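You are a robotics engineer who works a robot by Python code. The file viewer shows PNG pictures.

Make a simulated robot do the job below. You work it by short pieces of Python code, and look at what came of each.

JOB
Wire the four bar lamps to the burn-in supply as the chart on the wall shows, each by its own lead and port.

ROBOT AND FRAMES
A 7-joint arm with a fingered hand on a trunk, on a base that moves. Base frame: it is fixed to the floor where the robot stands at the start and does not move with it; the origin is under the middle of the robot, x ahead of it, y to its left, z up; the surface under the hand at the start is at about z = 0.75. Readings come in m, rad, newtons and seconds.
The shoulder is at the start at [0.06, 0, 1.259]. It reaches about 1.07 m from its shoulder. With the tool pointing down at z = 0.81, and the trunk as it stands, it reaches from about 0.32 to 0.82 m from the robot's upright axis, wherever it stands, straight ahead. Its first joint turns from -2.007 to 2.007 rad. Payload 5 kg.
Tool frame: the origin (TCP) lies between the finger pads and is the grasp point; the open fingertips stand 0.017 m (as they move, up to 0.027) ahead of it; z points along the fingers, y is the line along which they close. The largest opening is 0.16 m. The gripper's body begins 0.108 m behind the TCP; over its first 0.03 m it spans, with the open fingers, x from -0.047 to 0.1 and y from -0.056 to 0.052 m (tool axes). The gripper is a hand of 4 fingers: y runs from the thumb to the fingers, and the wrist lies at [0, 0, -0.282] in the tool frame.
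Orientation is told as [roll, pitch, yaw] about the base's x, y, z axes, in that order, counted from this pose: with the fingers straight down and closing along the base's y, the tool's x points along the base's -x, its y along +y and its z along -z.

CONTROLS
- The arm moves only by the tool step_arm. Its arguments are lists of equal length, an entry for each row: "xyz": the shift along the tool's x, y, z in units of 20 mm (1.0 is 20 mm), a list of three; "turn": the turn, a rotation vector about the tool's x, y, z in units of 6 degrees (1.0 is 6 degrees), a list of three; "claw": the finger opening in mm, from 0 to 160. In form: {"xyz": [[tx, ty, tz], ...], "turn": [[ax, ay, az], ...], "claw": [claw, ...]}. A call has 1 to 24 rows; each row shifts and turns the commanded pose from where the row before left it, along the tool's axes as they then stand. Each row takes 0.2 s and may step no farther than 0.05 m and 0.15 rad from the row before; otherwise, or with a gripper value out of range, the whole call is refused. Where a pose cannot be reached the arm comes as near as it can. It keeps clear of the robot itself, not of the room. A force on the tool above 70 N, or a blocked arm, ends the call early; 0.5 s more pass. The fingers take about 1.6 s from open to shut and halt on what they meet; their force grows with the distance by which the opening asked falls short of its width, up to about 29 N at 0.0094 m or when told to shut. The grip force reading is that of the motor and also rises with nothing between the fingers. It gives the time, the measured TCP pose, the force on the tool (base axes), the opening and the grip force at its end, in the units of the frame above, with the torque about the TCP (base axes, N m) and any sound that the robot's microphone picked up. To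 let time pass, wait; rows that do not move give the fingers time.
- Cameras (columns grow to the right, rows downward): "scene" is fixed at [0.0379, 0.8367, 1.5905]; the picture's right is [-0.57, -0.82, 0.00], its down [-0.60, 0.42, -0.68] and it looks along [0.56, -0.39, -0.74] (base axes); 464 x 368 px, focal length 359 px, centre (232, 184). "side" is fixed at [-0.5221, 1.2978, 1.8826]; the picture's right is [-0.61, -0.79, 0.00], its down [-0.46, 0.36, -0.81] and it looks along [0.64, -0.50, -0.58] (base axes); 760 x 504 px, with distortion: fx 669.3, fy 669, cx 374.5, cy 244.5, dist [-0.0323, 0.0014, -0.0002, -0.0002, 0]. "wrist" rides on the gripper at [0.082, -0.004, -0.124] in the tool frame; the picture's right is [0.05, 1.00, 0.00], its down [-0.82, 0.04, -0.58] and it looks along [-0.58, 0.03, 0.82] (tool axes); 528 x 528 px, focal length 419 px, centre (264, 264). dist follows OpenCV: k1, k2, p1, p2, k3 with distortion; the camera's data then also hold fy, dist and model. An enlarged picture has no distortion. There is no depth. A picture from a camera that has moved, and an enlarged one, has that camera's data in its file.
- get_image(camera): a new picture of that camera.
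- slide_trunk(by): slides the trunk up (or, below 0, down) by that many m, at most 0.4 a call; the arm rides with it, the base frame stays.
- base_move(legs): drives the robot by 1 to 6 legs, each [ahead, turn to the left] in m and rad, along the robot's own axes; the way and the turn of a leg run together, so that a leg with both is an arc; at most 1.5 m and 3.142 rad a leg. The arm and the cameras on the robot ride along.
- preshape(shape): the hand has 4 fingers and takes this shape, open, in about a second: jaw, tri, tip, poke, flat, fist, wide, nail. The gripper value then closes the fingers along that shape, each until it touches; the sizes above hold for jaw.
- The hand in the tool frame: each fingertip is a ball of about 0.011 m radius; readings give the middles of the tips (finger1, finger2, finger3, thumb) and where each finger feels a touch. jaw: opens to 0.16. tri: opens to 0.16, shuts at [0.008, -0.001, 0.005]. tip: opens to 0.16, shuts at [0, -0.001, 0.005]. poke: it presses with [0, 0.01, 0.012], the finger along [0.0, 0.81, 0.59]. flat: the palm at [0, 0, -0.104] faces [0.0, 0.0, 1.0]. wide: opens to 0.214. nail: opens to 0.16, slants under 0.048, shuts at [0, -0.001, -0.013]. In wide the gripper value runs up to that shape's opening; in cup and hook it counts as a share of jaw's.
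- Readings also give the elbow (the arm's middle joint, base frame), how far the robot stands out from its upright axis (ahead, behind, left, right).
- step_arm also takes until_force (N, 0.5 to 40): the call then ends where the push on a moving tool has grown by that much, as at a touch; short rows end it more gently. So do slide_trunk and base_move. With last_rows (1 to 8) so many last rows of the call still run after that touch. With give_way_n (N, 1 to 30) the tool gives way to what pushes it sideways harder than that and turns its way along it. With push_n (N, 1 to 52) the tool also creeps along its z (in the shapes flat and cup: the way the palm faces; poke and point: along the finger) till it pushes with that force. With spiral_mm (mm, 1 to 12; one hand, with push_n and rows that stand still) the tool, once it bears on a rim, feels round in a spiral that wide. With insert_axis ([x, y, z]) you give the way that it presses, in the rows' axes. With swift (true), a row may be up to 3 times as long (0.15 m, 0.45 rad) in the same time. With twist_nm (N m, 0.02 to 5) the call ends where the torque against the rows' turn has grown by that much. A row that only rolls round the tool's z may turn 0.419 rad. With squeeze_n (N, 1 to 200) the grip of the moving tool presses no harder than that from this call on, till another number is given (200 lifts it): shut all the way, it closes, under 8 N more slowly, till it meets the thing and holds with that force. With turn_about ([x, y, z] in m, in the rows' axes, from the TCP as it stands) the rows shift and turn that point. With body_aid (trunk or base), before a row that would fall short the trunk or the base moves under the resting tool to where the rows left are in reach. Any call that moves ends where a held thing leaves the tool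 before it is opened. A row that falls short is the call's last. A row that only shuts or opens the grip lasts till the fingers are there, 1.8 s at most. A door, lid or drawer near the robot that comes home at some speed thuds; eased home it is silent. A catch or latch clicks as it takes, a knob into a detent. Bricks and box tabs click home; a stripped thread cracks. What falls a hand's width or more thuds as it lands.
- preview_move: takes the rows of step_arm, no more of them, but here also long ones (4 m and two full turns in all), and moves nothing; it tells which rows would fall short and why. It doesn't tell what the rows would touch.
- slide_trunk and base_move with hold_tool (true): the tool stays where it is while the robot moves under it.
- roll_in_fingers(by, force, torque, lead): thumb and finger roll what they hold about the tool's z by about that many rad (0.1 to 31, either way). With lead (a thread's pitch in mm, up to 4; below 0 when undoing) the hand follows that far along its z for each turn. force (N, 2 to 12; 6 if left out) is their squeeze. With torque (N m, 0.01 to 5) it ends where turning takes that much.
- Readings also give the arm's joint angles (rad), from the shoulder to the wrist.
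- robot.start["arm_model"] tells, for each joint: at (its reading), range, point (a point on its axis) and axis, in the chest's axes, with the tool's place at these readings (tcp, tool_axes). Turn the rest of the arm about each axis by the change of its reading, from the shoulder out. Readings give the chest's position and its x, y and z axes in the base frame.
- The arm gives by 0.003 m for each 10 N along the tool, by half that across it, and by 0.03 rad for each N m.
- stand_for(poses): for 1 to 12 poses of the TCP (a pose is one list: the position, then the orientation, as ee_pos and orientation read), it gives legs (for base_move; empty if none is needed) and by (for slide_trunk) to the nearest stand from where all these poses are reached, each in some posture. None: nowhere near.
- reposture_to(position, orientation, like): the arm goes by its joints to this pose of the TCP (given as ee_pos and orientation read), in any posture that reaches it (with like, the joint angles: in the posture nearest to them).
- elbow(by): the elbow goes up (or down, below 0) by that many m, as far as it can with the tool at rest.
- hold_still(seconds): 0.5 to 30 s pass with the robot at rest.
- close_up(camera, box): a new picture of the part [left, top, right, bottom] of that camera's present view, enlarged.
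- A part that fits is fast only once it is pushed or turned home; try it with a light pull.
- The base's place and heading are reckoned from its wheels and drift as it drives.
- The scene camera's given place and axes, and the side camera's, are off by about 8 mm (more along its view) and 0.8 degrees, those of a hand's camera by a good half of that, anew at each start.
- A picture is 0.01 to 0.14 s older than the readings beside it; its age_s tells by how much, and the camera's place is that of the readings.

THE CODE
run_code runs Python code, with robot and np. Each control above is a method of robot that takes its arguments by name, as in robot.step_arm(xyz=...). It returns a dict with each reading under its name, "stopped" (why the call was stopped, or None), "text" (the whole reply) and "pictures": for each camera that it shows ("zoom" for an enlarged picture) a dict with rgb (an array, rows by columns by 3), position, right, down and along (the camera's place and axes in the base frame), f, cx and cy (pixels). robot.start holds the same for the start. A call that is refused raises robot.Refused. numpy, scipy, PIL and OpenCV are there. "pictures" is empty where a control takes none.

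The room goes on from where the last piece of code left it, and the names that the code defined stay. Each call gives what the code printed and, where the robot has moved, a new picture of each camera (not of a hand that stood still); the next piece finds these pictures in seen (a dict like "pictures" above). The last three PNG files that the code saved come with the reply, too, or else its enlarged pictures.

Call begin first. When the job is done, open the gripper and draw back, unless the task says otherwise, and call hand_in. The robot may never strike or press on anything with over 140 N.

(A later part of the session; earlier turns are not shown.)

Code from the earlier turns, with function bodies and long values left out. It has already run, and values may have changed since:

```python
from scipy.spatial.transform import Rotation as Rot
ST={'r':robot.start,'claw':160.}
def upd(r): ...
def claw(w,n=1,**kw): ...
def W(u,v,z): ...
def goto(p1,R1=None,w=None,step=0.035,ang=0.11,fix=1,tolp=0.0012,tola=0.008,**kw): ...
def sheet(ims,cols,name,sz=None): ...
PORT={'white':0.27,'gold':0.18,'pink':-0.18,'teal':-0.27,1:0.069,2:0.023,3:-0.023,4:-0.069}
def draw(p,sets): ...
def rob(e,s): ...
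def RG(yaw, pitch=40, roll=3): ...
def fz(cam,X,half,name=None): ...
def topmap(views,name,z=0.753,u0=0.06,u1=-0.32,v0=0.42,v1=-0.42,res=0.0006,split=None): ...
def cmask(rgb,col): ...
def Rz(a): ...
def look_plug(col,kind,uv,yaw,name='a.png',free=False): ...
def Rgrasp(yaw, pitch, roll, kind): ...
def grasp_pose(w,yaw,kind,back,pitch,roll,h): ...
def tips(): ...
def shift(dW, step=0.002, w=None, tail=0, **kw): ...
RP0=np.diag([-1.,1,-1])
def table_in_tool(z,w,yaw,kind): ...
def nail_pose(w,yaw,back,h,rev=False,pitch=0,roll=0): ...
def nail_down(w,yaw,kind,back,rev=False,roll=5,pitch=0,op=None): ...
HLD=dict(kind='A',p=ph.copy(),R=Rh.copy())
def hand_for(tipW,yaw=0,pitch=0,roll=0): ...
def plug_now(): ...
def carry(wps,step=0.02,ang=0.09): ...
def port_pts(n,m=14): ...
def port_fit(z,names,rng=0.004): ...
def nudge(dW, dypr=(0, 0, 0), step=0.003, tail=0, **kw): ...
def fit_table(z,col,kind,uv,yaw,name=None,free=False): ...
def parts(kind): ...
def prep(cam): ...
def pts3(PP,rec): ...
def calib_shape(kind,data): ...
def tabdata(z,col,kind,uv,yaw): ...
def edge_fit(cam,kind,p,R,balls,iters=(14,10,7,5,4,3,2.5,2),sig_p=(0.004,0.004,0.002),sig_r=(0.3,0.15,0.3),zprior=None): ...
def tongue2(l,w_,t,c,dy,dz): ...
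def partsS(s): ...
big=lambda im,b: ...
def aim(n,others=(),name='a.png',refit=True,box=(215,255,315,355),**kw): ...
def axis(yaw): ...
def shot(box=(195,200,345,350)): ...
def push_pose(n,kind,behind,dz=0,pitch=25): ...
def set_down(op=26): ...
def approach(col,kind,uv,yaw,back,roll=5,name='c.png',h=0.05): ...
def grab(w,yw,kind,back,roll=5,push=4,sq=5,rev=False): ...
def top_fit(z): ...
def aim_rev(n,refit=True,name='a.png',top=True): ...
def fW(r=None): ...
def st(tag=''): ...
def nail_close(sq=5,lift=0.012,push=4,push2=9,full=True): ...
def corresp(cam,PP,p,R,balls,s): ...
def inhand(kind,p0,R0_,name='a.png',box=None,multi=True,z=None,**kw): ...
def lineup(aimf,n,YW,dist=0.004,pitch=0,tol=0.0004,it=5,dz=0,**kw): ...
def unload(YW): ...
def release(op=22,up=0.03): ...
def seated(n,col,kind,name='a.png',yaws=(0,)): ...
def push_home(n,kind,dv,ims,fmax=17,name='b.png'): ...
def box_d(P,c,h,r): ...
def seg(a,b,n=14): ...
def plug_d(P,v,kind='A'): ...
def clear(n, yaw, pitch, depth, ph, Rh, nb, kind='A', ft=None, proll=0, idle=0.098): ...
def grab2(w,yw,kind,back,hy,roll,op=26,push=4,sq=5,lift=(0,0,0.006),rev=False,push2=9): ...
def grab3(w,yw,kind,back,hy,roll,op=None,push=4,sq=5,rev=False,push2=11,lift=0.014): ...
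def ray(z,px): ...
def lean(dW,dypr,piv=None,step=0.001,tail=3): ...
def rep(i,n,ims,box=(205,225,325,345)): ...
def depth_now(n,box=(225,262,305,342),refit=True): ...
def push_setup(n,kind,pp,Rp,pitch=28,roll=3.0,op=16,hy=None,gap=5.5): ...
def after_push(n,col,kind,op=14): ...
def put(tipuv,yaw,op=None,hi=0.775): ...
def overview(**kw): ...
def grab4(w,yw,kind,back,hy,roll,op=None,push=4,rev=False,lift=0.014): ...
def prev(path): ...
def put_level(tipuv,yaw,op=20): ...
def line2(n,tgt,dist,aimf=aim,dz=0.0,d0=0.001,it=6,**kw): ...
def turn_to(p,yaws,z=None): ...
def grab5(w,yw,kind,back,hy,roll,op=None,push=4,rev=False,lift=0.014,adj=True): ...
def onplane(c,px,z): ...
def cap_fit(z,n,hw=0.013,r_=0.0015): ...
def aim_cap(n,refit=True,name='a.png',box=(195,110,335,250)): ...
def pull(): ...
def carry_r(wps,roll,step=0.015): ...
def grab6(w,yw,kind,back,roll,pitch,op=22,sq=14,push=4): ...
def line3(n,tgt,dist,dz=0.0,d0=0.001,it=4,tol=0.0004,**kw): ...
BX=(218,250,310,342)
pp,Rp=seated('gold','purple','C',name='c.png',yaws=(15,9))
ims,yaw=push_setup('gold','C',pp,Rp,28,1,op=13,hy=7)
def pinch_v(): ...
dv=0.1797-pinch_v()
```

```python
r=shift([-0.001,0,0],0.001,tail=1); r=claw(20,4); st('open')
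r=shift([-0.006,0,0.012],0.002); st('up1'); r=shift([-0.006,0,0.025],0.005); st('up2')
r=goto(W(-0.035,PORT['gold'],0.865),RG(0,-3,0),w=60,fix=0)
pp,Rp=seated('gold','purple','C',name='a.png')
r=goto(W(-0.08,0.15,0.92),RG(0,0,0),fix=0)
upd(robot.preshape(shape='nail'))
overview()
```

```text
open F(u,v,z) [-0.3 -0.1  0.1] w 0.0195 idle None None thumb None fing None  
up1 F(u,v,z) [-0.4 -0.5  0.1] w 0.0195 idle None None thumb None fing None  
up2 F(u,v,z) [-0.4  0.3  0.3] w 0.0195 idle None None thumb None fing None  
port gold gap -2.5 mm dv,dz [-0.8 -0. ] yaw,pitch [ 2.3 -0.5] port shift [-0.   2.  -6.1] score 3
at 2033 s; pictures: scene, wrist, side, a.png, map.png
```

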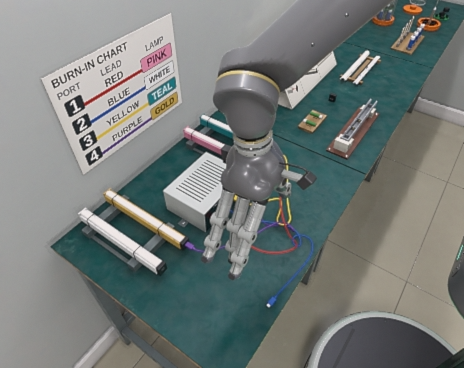

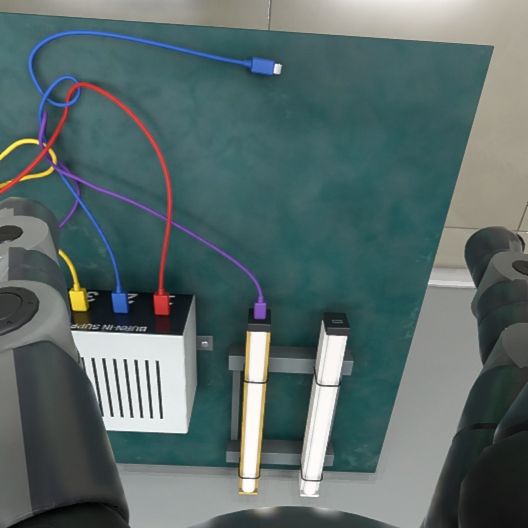

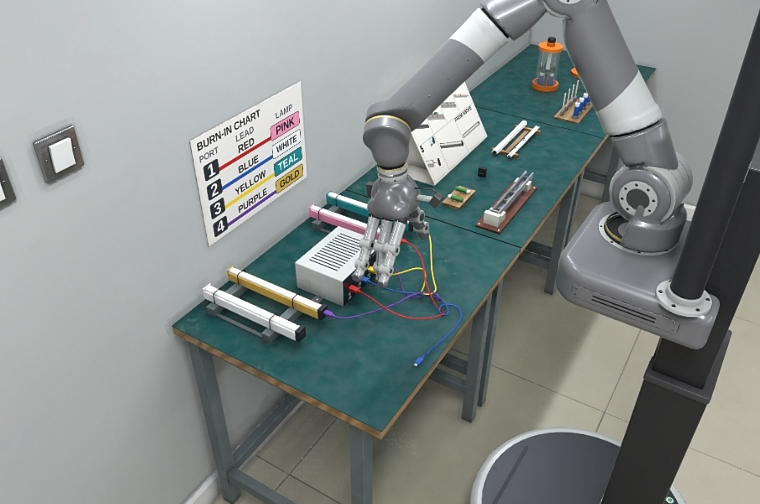

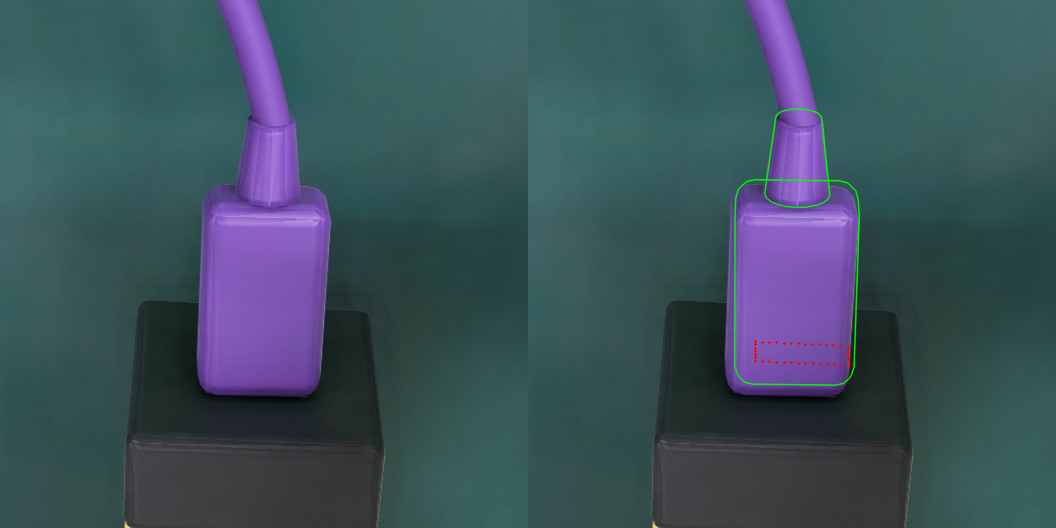

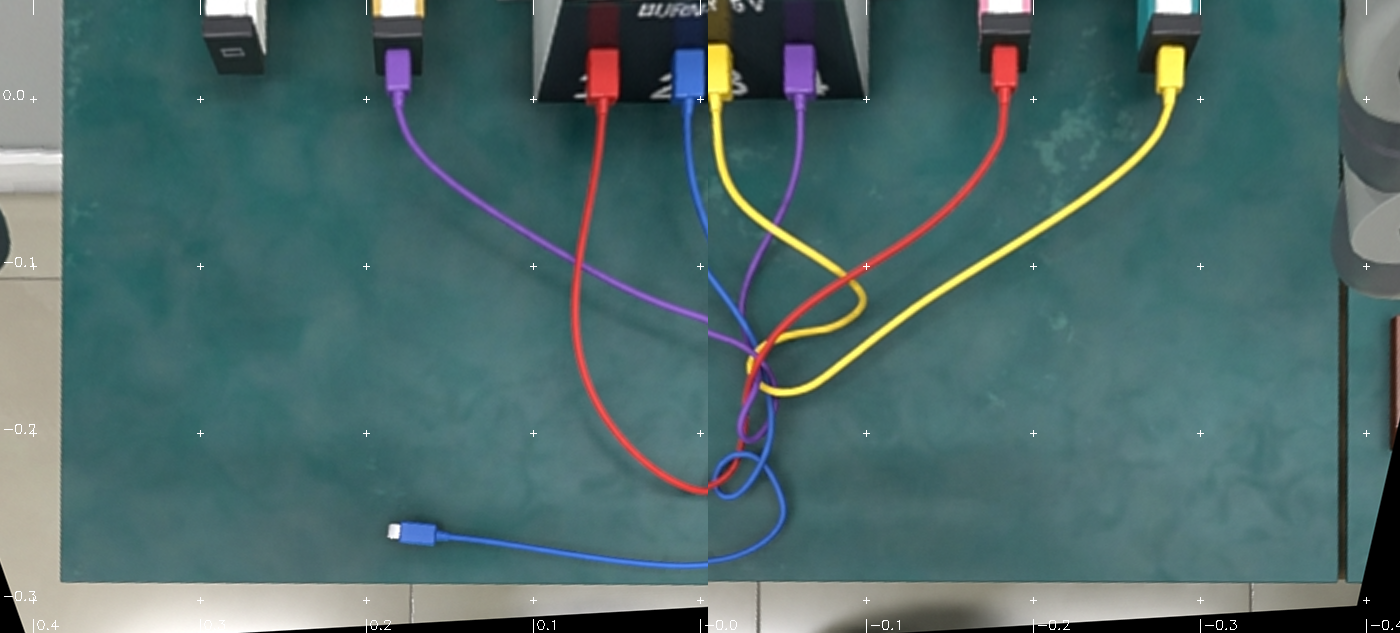

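```python
r=goto(W(-0.2,0.16,0.90),RG(0,0,0),w=40,fix=0)
r=turn_to(W(-0.255,0.165,0.85),(45,88))
w,yw=approach('blue','C',(-0.26,0.18),88,0.017,roll=0.2,h=0.05)
assert abs(yw-88)<12
grab5(w,yw,'C',0.017,yw,0.0,op=22)
```

```text
[-0.017  0.831  0.456  2.194 -1.232  0.426 -1.81 ]
blue C front at [-0.2581  0.1803  0.754 ] yaw 84.3 tilt [-0.     -0.0001] inliers 210 / 221
[[-0.3881  0.1358  0.8153]
 [-0.285   0.1616  0.8136]
 [-0.3854  0.1959  0.8158]
 [-0.237   0.1609  0.8147]]
hover F(u,v,z) [-0.9 -0.7  0.9] w 0.0233 idle None None thumb None fing None  
t 2047.0 stop None p [0.2926, 0.5315, 0.7491] o [-0.001, 0.005, 1.823] F [-0.3, -0.1, 1.5] T [-0.03, 0.04, -0.02] w 0.0224 gf 0.1
    mean force : [-0.49, 0.07, 1.87]
    touch : [None, [-0.0022, 0.017, -0.0006], None, None]
table in tool [-16.4686  -0.824   -5.1005]
in hand: front [-16.9  -1.1  -5.6] tip [-23.3  -1.   -5.7] y,p(down+),r(left up+) [ 0.5 -0.6  0.2] cost 0.08
height of a lying plug in tool -5.0
pinch spot in tool [ 0.1316 -1.2549 -5.4258]
closed 0.7469 F(u,v,z) [-0.3 -0.2  2.9] w 0.0105 idle None None thumb [0.0002, -0.0118, -0.0073] fing [0.0, 0.0061, -0.0096]  
12 N 0.7469 gf 12 F(u,v,z) [ 0.2 -0.   1.7] w 0.0083 idle None None thumb [0.0002, -0.0081, -0.0099] fing [-0.0001, 0.005, -0.009]  
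full 0.7474 gf 29 F(u,v,z) [ 0.4 -0.1  2.8] w 0.006 idle None None thumb [-0.0005, -0.0072, -0.0063] fing [-0.0002, 0.0055, -0.006]  
lifted gf 29 F(u,v,z) [ 0.  -0.2 -0.4] w 0.005 idle None None thumb [-0.0009, -0.0078, -0.0064] fing [0.0004, 0.0045, -0.0061]  
in hand: front [-17.1  -1.4  -5.6] tip [-23.5  -1.4  -5.7] y,p(down+),r(left up+) [ 0.  -1.3 -0.4] cost 0.08
[[ 0.0298  0.0942  0.005 ]
 [-0.0001  0.0123 -0.0117]
 [-0.0297  0.0953  0.0051]
 [ 0.0005 -0.0163 -0.0134]]
at 2055 s; pictures: scene, wrist, side, c.png, a.png
```

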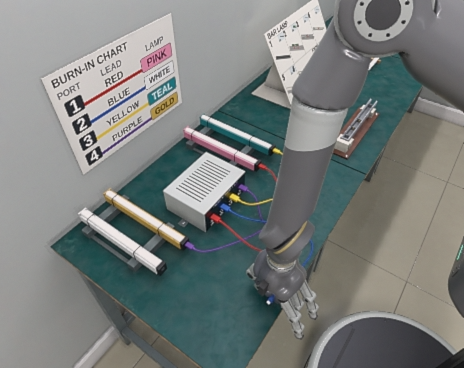

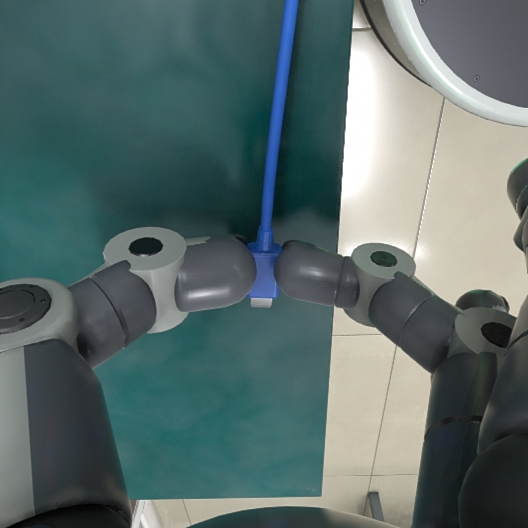

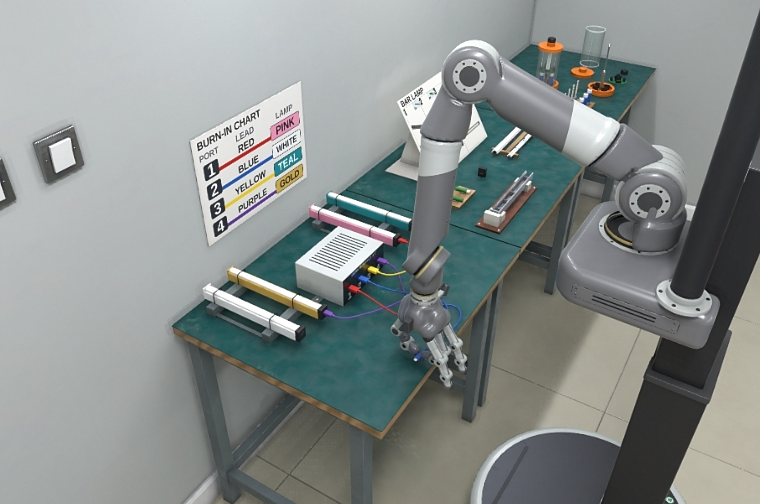

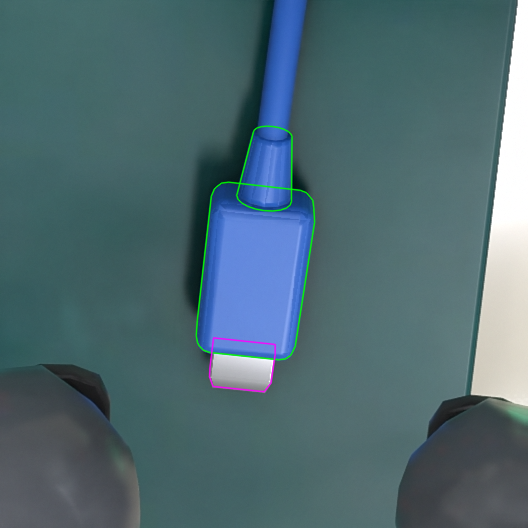

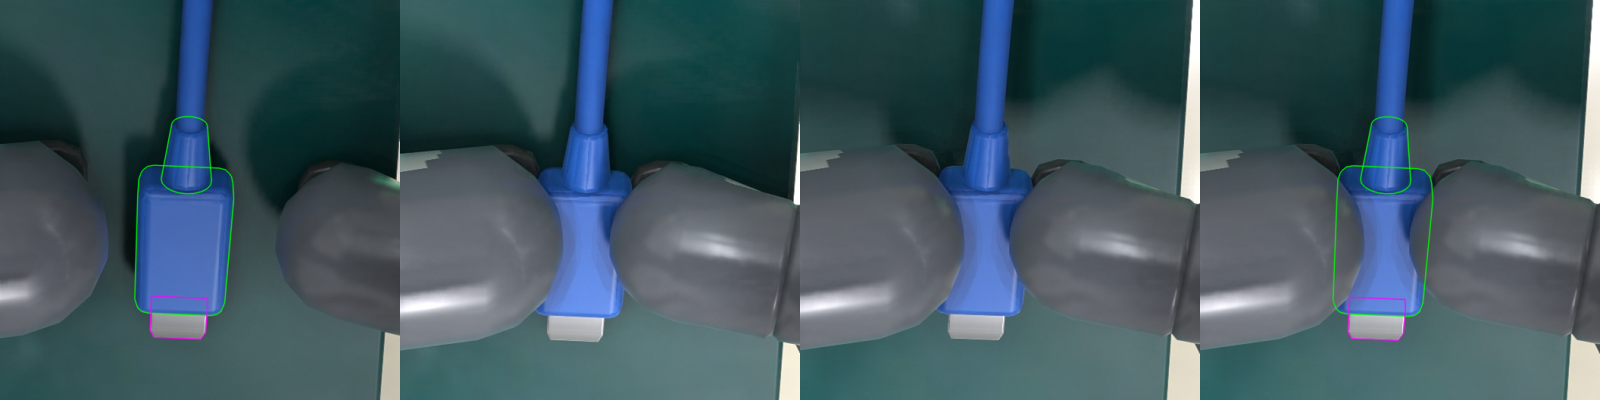

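```python
path=[((-0.225,0.235,0.785),80),((-0.175,0.28,0.787),65),((-0.115,0.295,0.79),45),((-0.065,0.285,0.794),18)]
prev(path)
for t,y in path:
    ok=carry([(t,y)],step=0.012)
    if not ok or pull()>1.3: break
a=robot.close_up(camera='scene',box=[215,160,325,270])['pictures']['zoom']['rgb']
b=robot.close_up(camera='side',box=[345,225,475,355])['pictures']['zoom']['rgb']
sheet([a,b],2,'a.png',sz=700)
```

```text
every row is in reach
(array([-0.2257,  0.235 ,  0.7846]), array([79.8974, -0.2645,  0.2419])) F [-0.4, -0.6, -0.4] w 0.005 28.7 [-0.154  1.051  0.408  1.969 -1.244  0.468 -1.646]
  mean F(u,v,z) [-0.2  -0.24 -0.36] w 0.005
(array([-0.1761,  0.2789,  0.7877]), array([65.1138,  0.2512,  0.2992])) F [-1.1, 0.1, -0.5] w 0.0054 29.1 [-0.178  1.117  0.468  1.768 -1.107  0.621 -1.609]
  mean F(u,v,z) [-0.18 -0.45  0.05] w 0.0054
(array([-0.1139,  0.2968,  0.7881]), array([45.1266,  0.0793, -0.1018])) F [-0.5, 0.3, 0.3] w 0.0053 29.1 [-0.202  1.182  0.468  1.56  -0.991  0.731 -1.473]
  mean F(u,v,z) [ 0.05 -0.17 -0.17] w 0.0053
(array([-0.0652,  0.2849,  0.7957]), array([17.6819, -0.0926, -0.1018])) F [-0.3, -0.4, -0.3] w 0.0053 29.8 [-0.211  1.203  0.428  1.429 -0.86   0.784 -1.185]
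  mean F(u,v,z) [-0.21 -0.19 -0.54] w 0.0053
at 2065 s; pictures: scene, wrist, side, a.png
```

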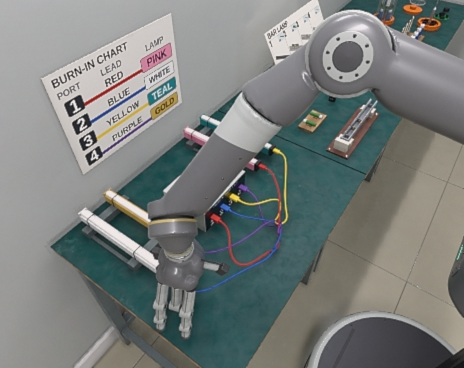

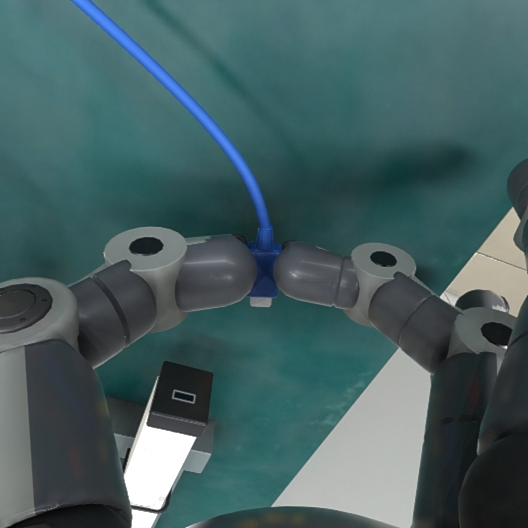

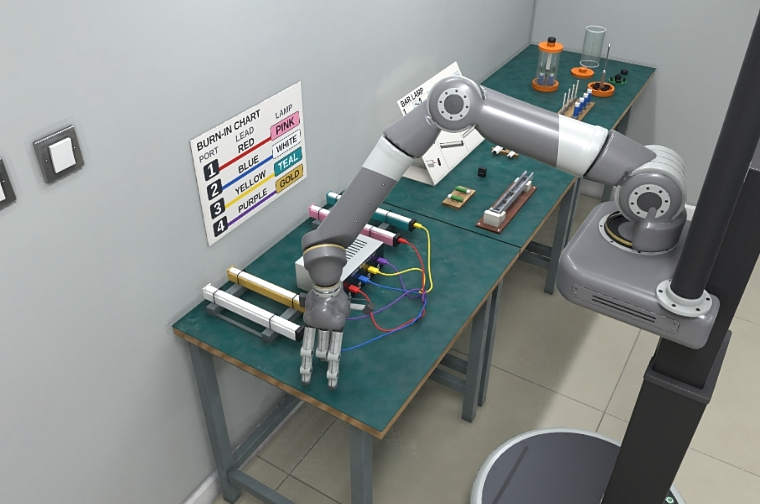

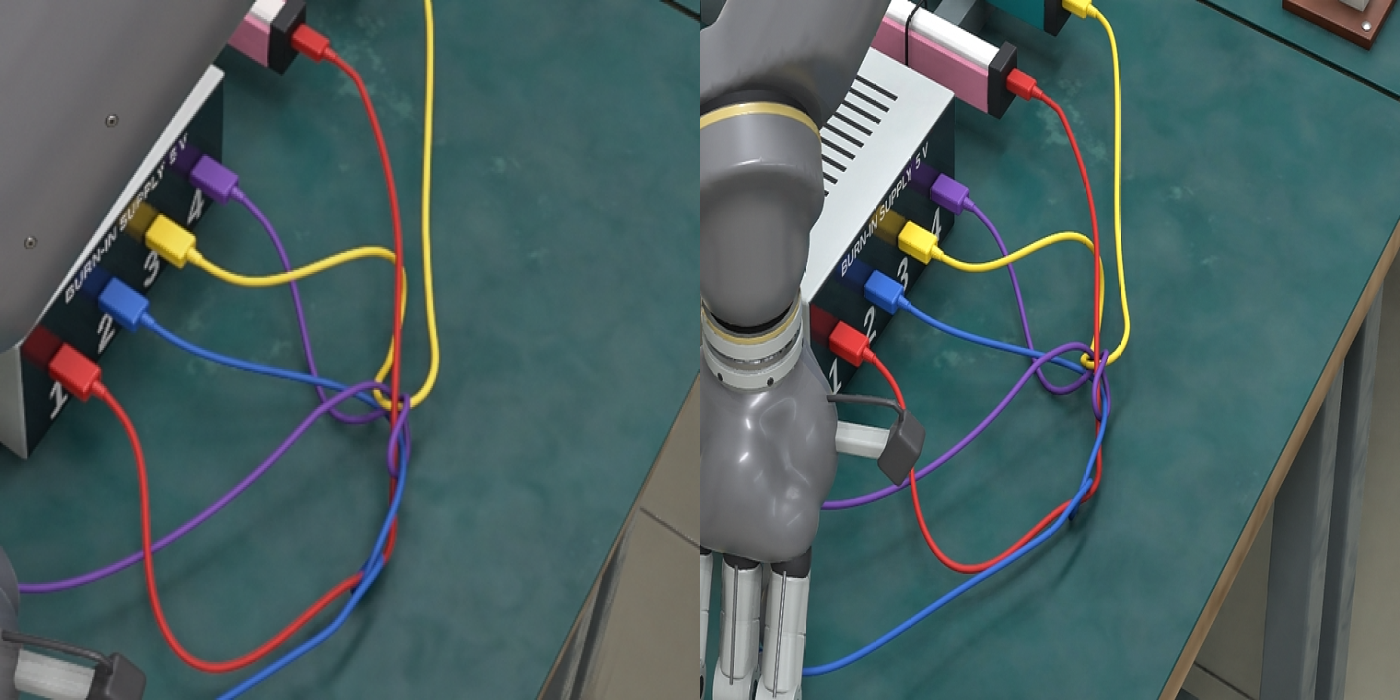

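```python
ok=carry([((-0.03,0.271,0.796),2)],step=0.012)
r=goto(*hand_for((-0.012,0.27,0.7955),1,0,0),fix=0,step=0.005); st('near')
BX=(218,250,310,342)
err,e=aim('white',box=(215,255,315,355),name='c.png')
err,e=line3('white',(1,-0.5,0),0.003,box=BX,it=3); st('lined')
HLD['p2'],HLD['R2']=inhand('C',HLD['p'],HLD['R'],name='b.png',multi=False)
```

```text
(array([-0.0307,  0.2708,  0.7948]), array([1.8618, 0.1366, 0.1846])) F [-1.0, -0.3, 0.1] w 0.0053 29.6 [-0.211  1.246  0.403  1.302 -0.787  0.846 -1.056]
near F(u,v,z) [-0.9 -0.8 -0.2] w 0.0053 idle None None thumb [-0.0003, -0.0079, -0.0063] fing [-0.0016, 0.0046, -0.0053]  
in hand: front [-13.5  -1.6  -9. ] tip [-19.9  -1.6  -8.4] y,p(down+),r(left up+) [ 0.1  4.9 -0.3] cost 0.15
port shift [ 0.5  1.2 -0. ] score 46.9 TIP rel. port (mm) [-16.4  -1.1   3.8] ypr [1.3 6.4 0.4]
port shift [ 0.6  1.2 -0.1] score 44.5 TIP rel. port (mm) [-16.5  -1.1   3.8] ypr [1.3 6.4 0.4]
adj F(u,v,z) [-4.8 -0.5  0.5] w 0.0053 idle None None thumb [-0.0003, -0.0078, -0.0071] fing [0.0002, 0.0051, -0.0054]  
force: stop
lined F(u,v,z) [-4.8 -0.5  0.5] w 0.0053 idle None None thumb [-0.0003, -0.0078, -0.0071] fing [0.0002, 0.0051, -0.0054]  
in hand: front [-15.2  -1.6  -7.4] tip [-21.6  -1.6  -7.3] y,p(down+),r(left up+) [-0.1  0.6  0.3] cost 0.08
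at 2070 s; pictures: scene, wrist, side, c.png, a.png, b.png
```

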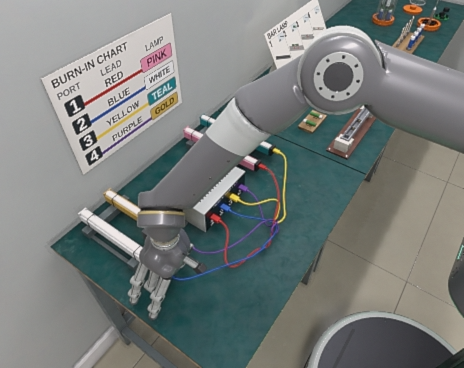

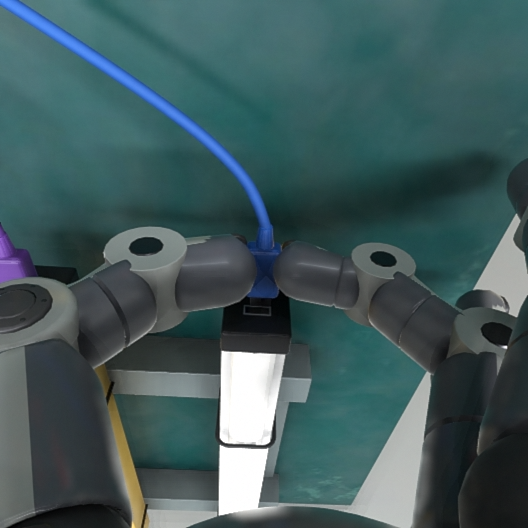

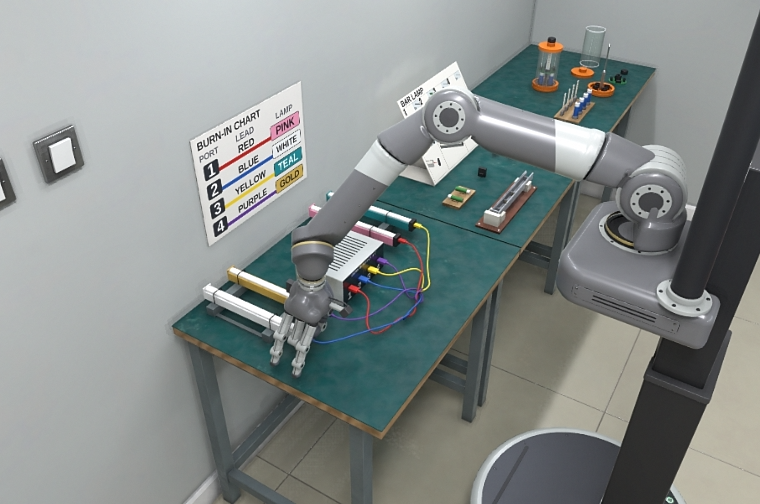

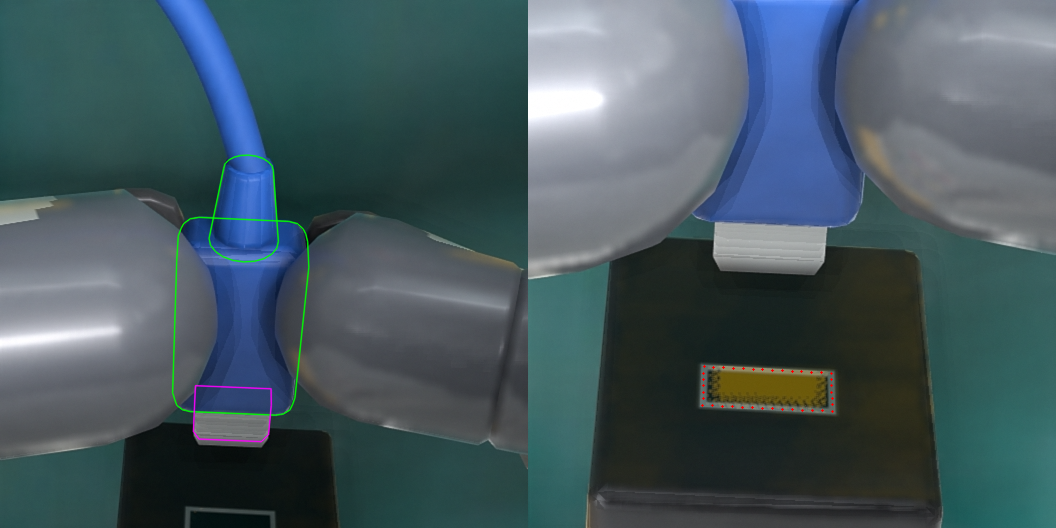

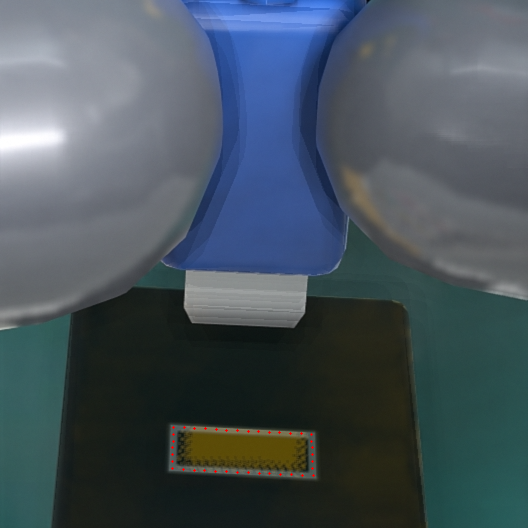

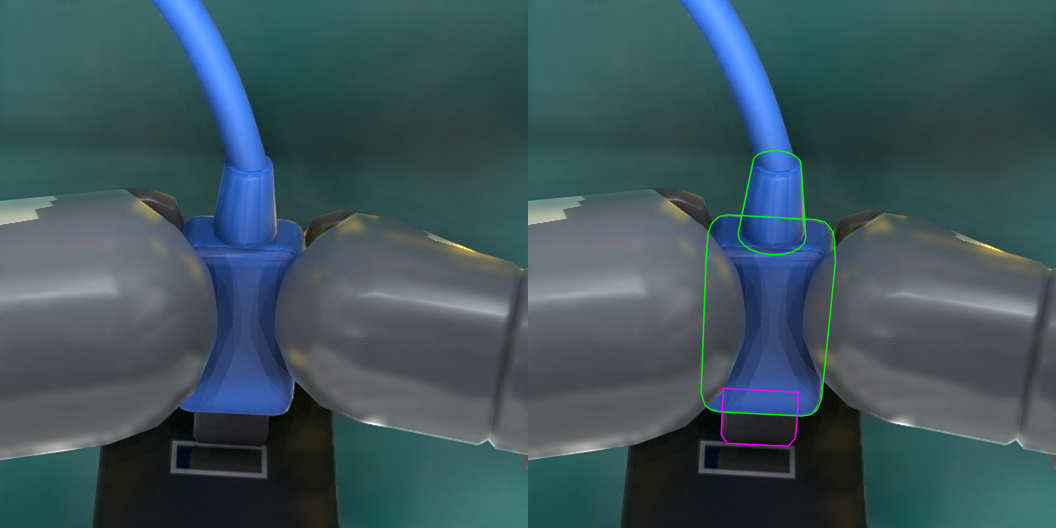

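```python
r=shift([-0.006,0,0],0.0015,tail=2); st('back')
HLD['p']=np.array([-0.0168,-0.00155,-0.0058]); HLD['R']=RP0@Rot.from_euler('ZYX',[0,-1.0,0],degrees=True).as_matrix()
err,e=line3('white',(1,-0.5,0),0.003,box=BX,it=4); st('lined')
ims=[shot(BX)]
if np.linalg.norm(fW())<2.5 and ST['r']['grip_width']>0.0047:
    d=np.array([1,0.015,0.01])
    for i in range(5):
        r=shift(0.0011*d,0.0006,tail=3); rep(i,'white',ims,BX)
        if np.linalg.norm(fW())>3.5: break
sheet(ims[-6:],3,'b.png')
```

```text
back F(u,v,z) [ 0.1 -0.6  0.2] w 0.0053 idle None None thumb [-0.0007, -0.0083, -0.0068] fing [-0.0017, 0.0053, -0.0047]  
port shift [ 0.6  1.1 -0.1] score 51.4 TIP rel. port (mm) [-4.4  0.7 -2.6] ypr [ 1.2 -6.3  0.3]
adj F(u,v,z) [-0.2 -0.  -0.1] w 0.0053 idle None None thumb [0.0003, -0.0079, -0.0078] fing [-0.0008, 0.0049, -0.005]  
port shift [ 0.6  0.8 -0.5] score 36.2 TIP rel. port (mm) [-4.2 -0.4  0.2] ypr [ 0.8 -0.6  0.6]
lined F(u,v,z) [ 0.3  0.2 -0.1] w 0.0053 idle None None thumb [-0.0001, -0.0079, -0.0078] fing [-0.0016, 0.0048, -0.0056]  
0 F(u,v,z) [-0.3 -0.3 -0.2] w 0.0053 idle None None thumb [-0.0006, -0.0086, -0.0066] fing [-0.0015, 0.0048, -0.0052]  
   tip [-2.3 -0.2 -0.4] [ 0.8 -0.5  0.6] T [-0.02, 0.02, 0.0]
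1 F(u,v,z) [-0.3 -0.5  0.7] w 0.0048 idle None None thumb [-0.0001, -0.0078, -0.0079] fing [-0.0011, 0.0048, -0.0045]  
   tip [-0.4 -1.   0.4] [ 0.8 -0.7  0.6] T [-0.04, 0.0, 0.03]
2 F(u,v,z) [-1.7 -1.1  0.4] w 0.0048 idle None None thumb [-0.0003, -0.0077, -0.0069] fing [-0.0008, 0.005, -0.0042]  
   tip [ 0.2 -0.6 -1. ] [ 0.8 -0.7  0.6] T [-0.01, -0.01, -0.01]
3 F(u,v,z) [-2.2 -0.5  0.6] w 0.0048 idle None None thumb [0.0004, -0.0078, -0.0072] fing [-0.0009, 0.0046, -0.0052]  
   tip [1.6 0.3 0.9] [ 0.8 -0.7  0.6] T [0.02, -0.01, 0.0]
4 F(u,v,z) [-3.5 -1.1  0.6] w 0.0048 idle None None thumb [0.0004, -0.0077, -0.0066] fing [-0.0001, 0.0049, -0.0053]  
   tip [1.9 0.5 0.9] [ 0.8 -0.7  0.6] T [-0.01, -0.06, -0.01]
at 2079 s; pictures: scene, wrist, side, a.png, b.png
```

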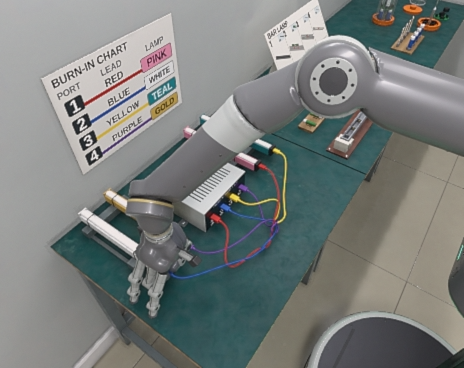

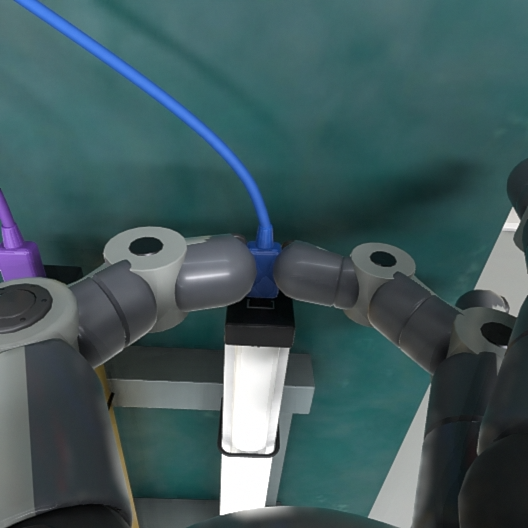

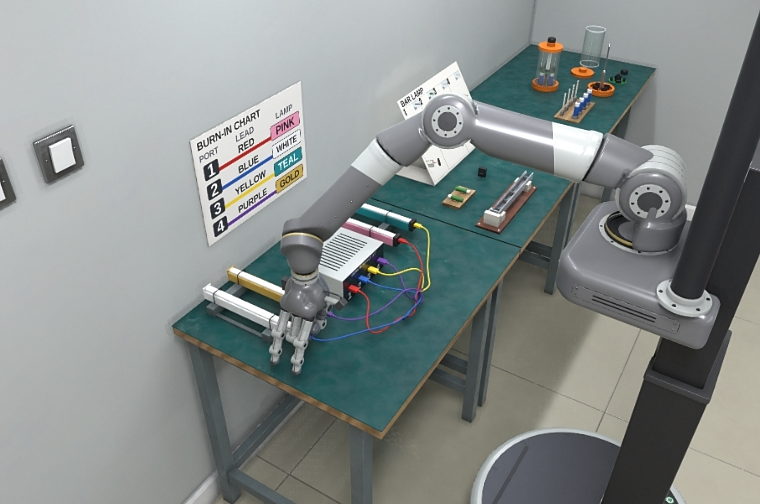

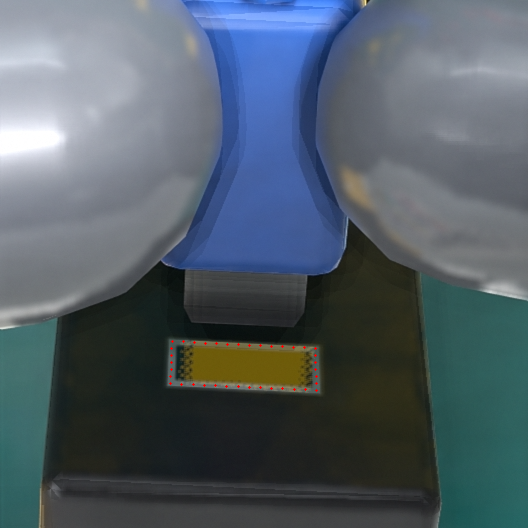

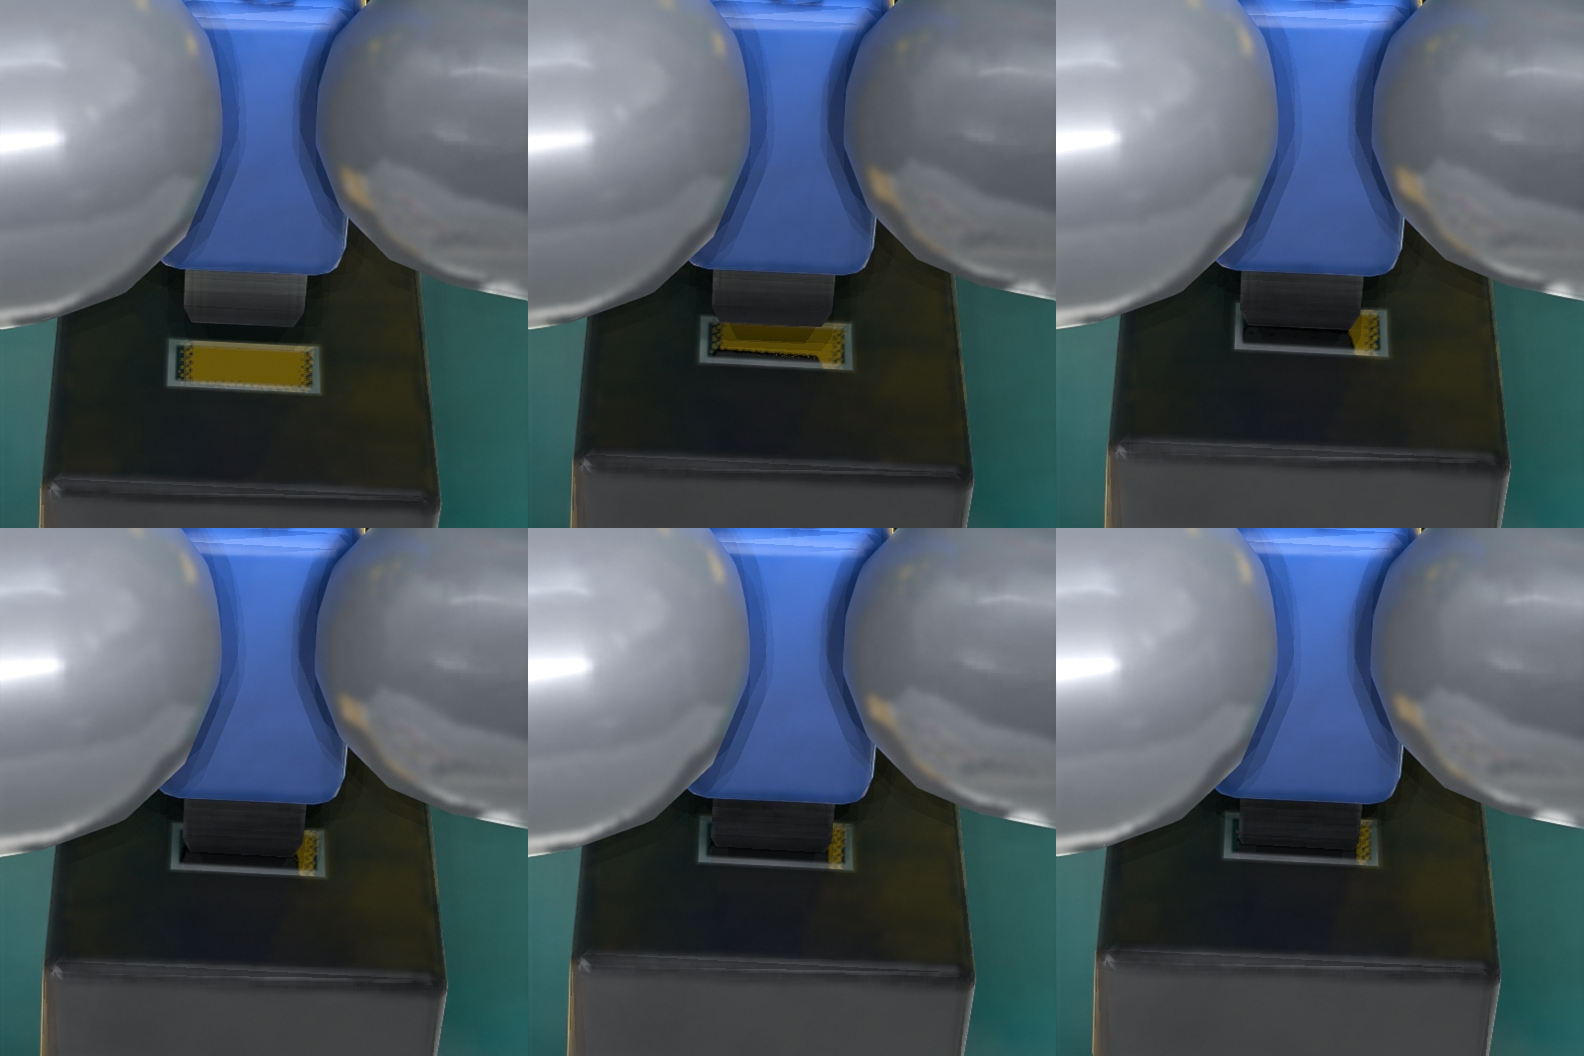

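```python
ims=[]; snapped=False
for i in range(10):
    F=fW(); r=shift([0.0012,np.clip((F[1]+0.4)*0.00015,-0.0003,0.0003),np.clip(F[2]*0.00015,-0.0003,0.0003)],0.0006,tail=2); rep(i,'white',ims,BX)
    snapped|=('snap' in str(r.get('heard','')))
    if abs(fW()[0])>12.5 or snapped: break
print(snapped); sheet(ims[-6:],3,'a.png')
```

```text
0 F(u,v,z) [-6.3 -1.8  1. ] w 0.0048 idle None None thumb [-0.001, -0.0079, -0.0073] fing [-0.0002, 0.0052, -0.0057]  
   tip [2.2 0.3 0.1] [ 0.8 -0.6  0.6] T [0.04, -0.04, -0.04]
1 F(u,v,z) [-8.1 -0.2  0.8] w 0.0048 idle None None thumb [-0.0004, -0.0073, -0.007] fing [-0.0003, 0.0047, -0.0049]  
   tip [ 1.9 -0.8 -0.6] [ 0.9 -0.6  0.6] T [0.01, -0.1, 0.03]
2 F(u,v,z) [-9.7 -0.7  1.4] w 0.0048 idle None None thumb [0.0003, -0.0084, -0.0062] fing [-0.0011, 0.0052, -0.0052]  
   tip [ 3.9 -0.8 -0.4] [ 0.8 -0.6  0.6] T [0.02, -0.08, 0.0]
3 F(u,v,z) [-10.1  -0.6   0.2] w 0.0047 idle None None thumb [0.0007, -0.0074, -0.0062] fing [-0.0009, 0.0048, -0.0051]  
   tip [ 4.2 -0.8  0.1] [ 0.8 -0.5  0.6] T [0.02, -0.06, 0.02]
4 F(u,v,z) [-6.  -0.2  0.5] w 0.0039 idle None None thumb [-0.0002, -0.0087, -0.0039] fing [-0.0016, 0.0032, -0.0042]  snap
   tip [7.7 0.8 1.5] [ 0.8 -0.6  0.6] T [0.0, -0.04, 0.02]
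True
at 2085 s; pictures: scene, wrist, side, a.png
```

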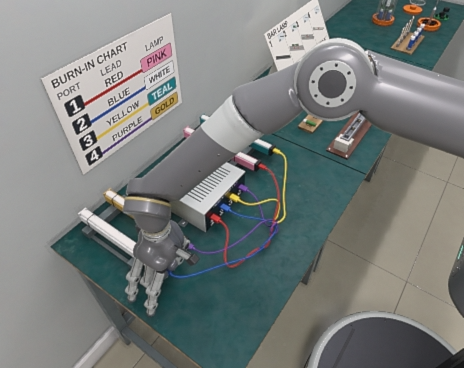

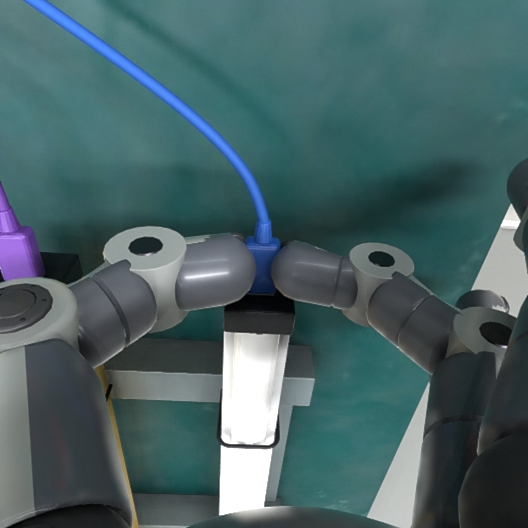

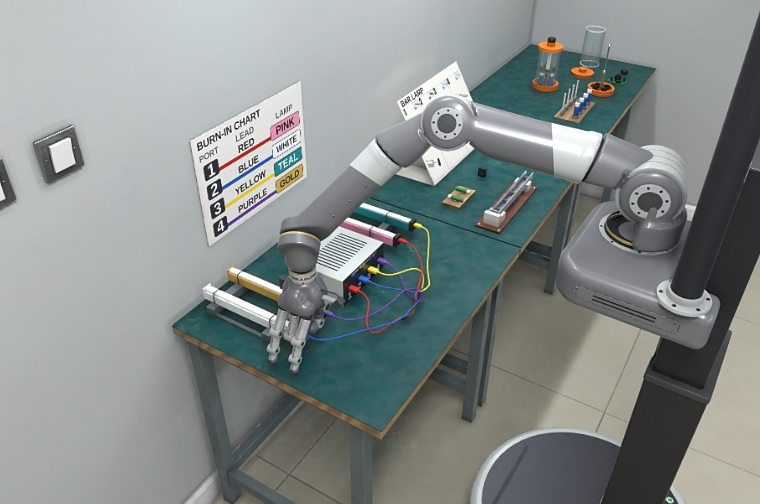

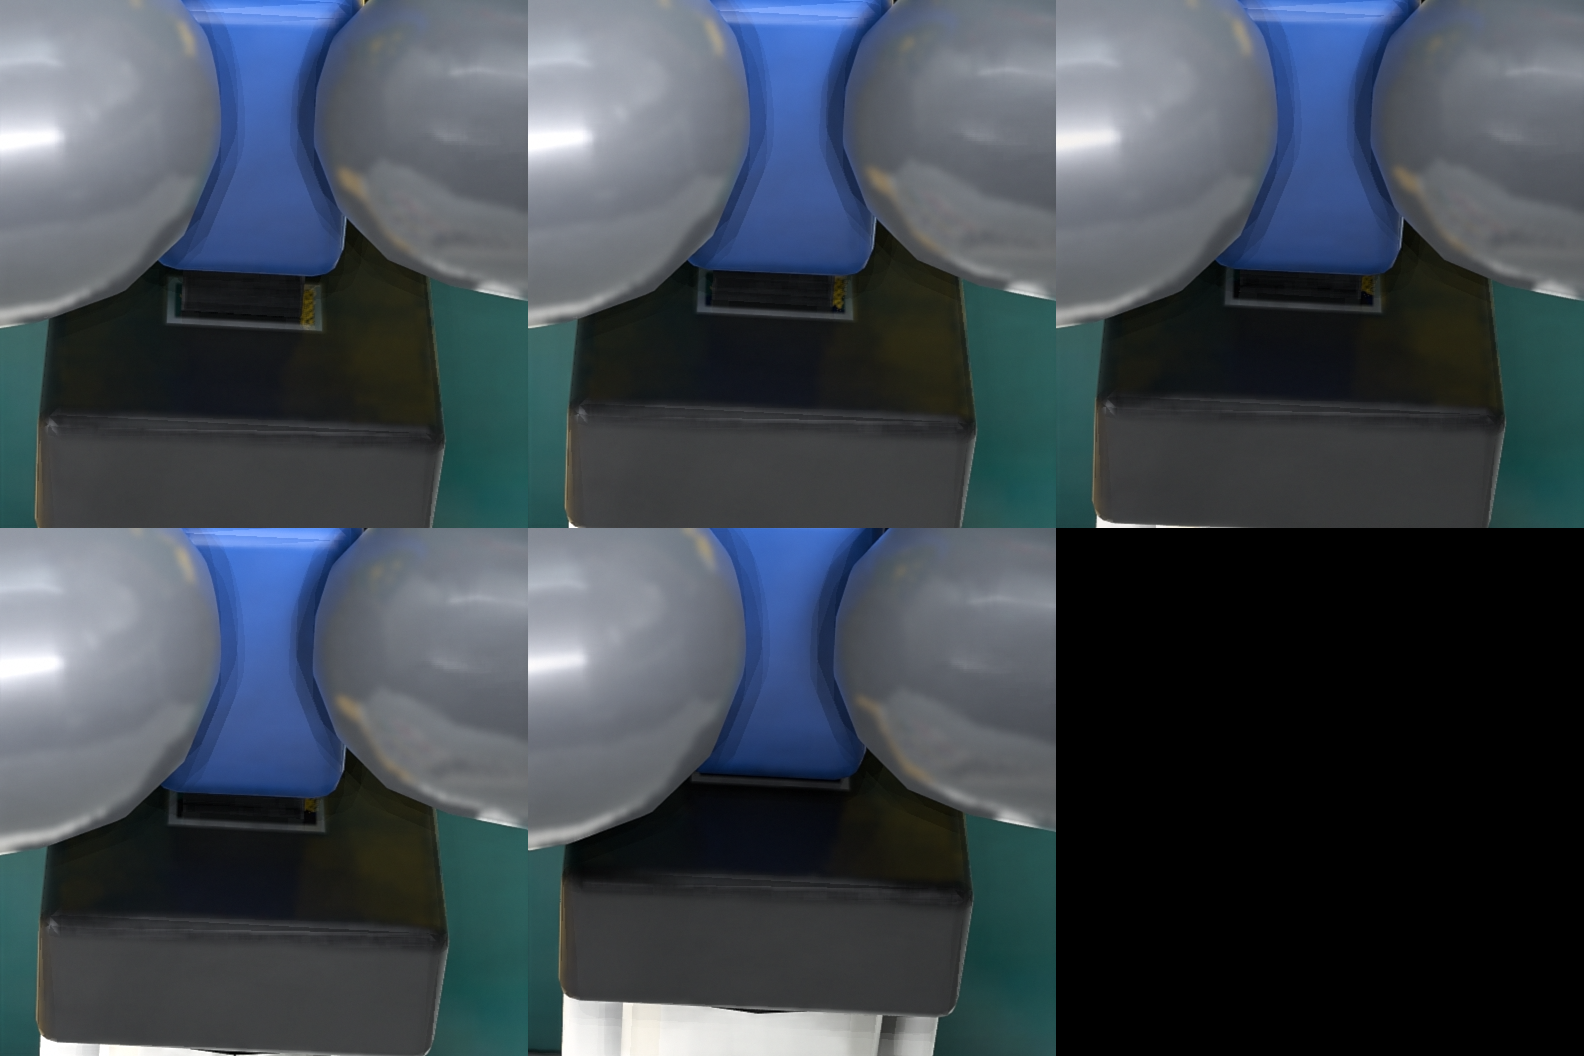

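```python
ims=[]
for i in range(4):
    r=shift([0.0009,0,0],0.0006,tail=2); rep(i,'white',ims,BX)
    if abs(fW()[0])>11.5: break
for i in range(4):
    F=fW()
    if np.linalg.norm(F)<3: break
    r=shift(np.clip(F*0.00022,-0.002,0.002),0.0008,tail=3); st('unload')
r=claw(10,3); st('open10'); r=claw(17,3); st('open17'); ims.append(shot(BX))
r=shift([-0.002,0,0.012],0.002); st('up1'); r=shift([-0.006,0,0.035],0.006); st('up2')
sheet(ims[-4:],4,'b.png',sz=400)
r=goto(W(-0.035,PORT['white'],0.865),RG(0,-3,0),w=60,fix=0)
pp,Rp=seated('white','blue','C',name='a.png')
```

```text
0 F(u,v,z) [-7.7  0.1  1.4] w 0.0039 idle None None thumb [0.0, -0.0091, -0.0042] fing [-0.0026, 0.0053, -0.0042]  
   tip [7.8 0.8 1.5] [ 0.8 -0.5  0.6] T [0.04, -0.05, 0.02]
1 F(u,v,z) [-8.6 -0.4  1.2] w 0.0039 idle None None thumb [-0.0003, -0.0096, -0.0031] fing [-0.0009, 0.0041, -0.0042]  
   tip [7.9 1.5 1.5] [ 0.8 -0.5  0.6] T [0.02, -0.05, -0.06]
2 F(u,v,z) [-8.6 -0.6  2.2] w 0.0039 idle None None thumb [-0.001, -0.0098, -0.004] fing [-0.0007, 0.0045, -0.0039]  
   tip [7.9 1.5 1.5] [ 0.8 -0.5  0.6] T [0.04, -0.08, -0.01]
3 F(u,v,z) [-11.1   0.5   1.8] w 0.0039 idle None None thumb [-0.0007, -0.008, -0.0049] fing [-0.0007, 0.0052, -0.0039]  
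   tip [8.  1.4 1.5] [ 0.8 -0.5  0.6] T [0.01, -0.03, 0.01]
unload F(u,v,z) [-5.8  0.1  0.4] w 0.004 idle None None thumb [-0.0008, -0.0081, -0.0034] fing [-0.0014, 0.005, -0.0034]  
unload F(u,v,z) [-2.6  0.8 -0.1] w 0.004 idle None None thumb [-0.0008, -0.0078, -0.0047] fing [-0.0006, 0.0055, -0.0036]  
open10 F(u,v,z) [-0.7  0.4  0.6] w 0.0101 idle None None thumb None fing None  
open17 F(u,v,z) [ 0.1  0.1 -0.1] w 0.017 idle None None thumb None fing None  
up1 F(u,v,z) [-0.2 -0.7 -0.3] w 0.017 idle None None thumb None fing None  
up2 F(u,v,z) [ 0.3 -0.4 -0.1] w 0.0168 idle None None thumb None fing None  
port white gap -1.8 mm dv,dz [-1.4 -0. ] yaw,pitch [-0.4  0.2] port shift [ 0.   1.3 -4.1] score 2
at 2097 s; pictures: scene, wrist, side, b.png, a.png
```

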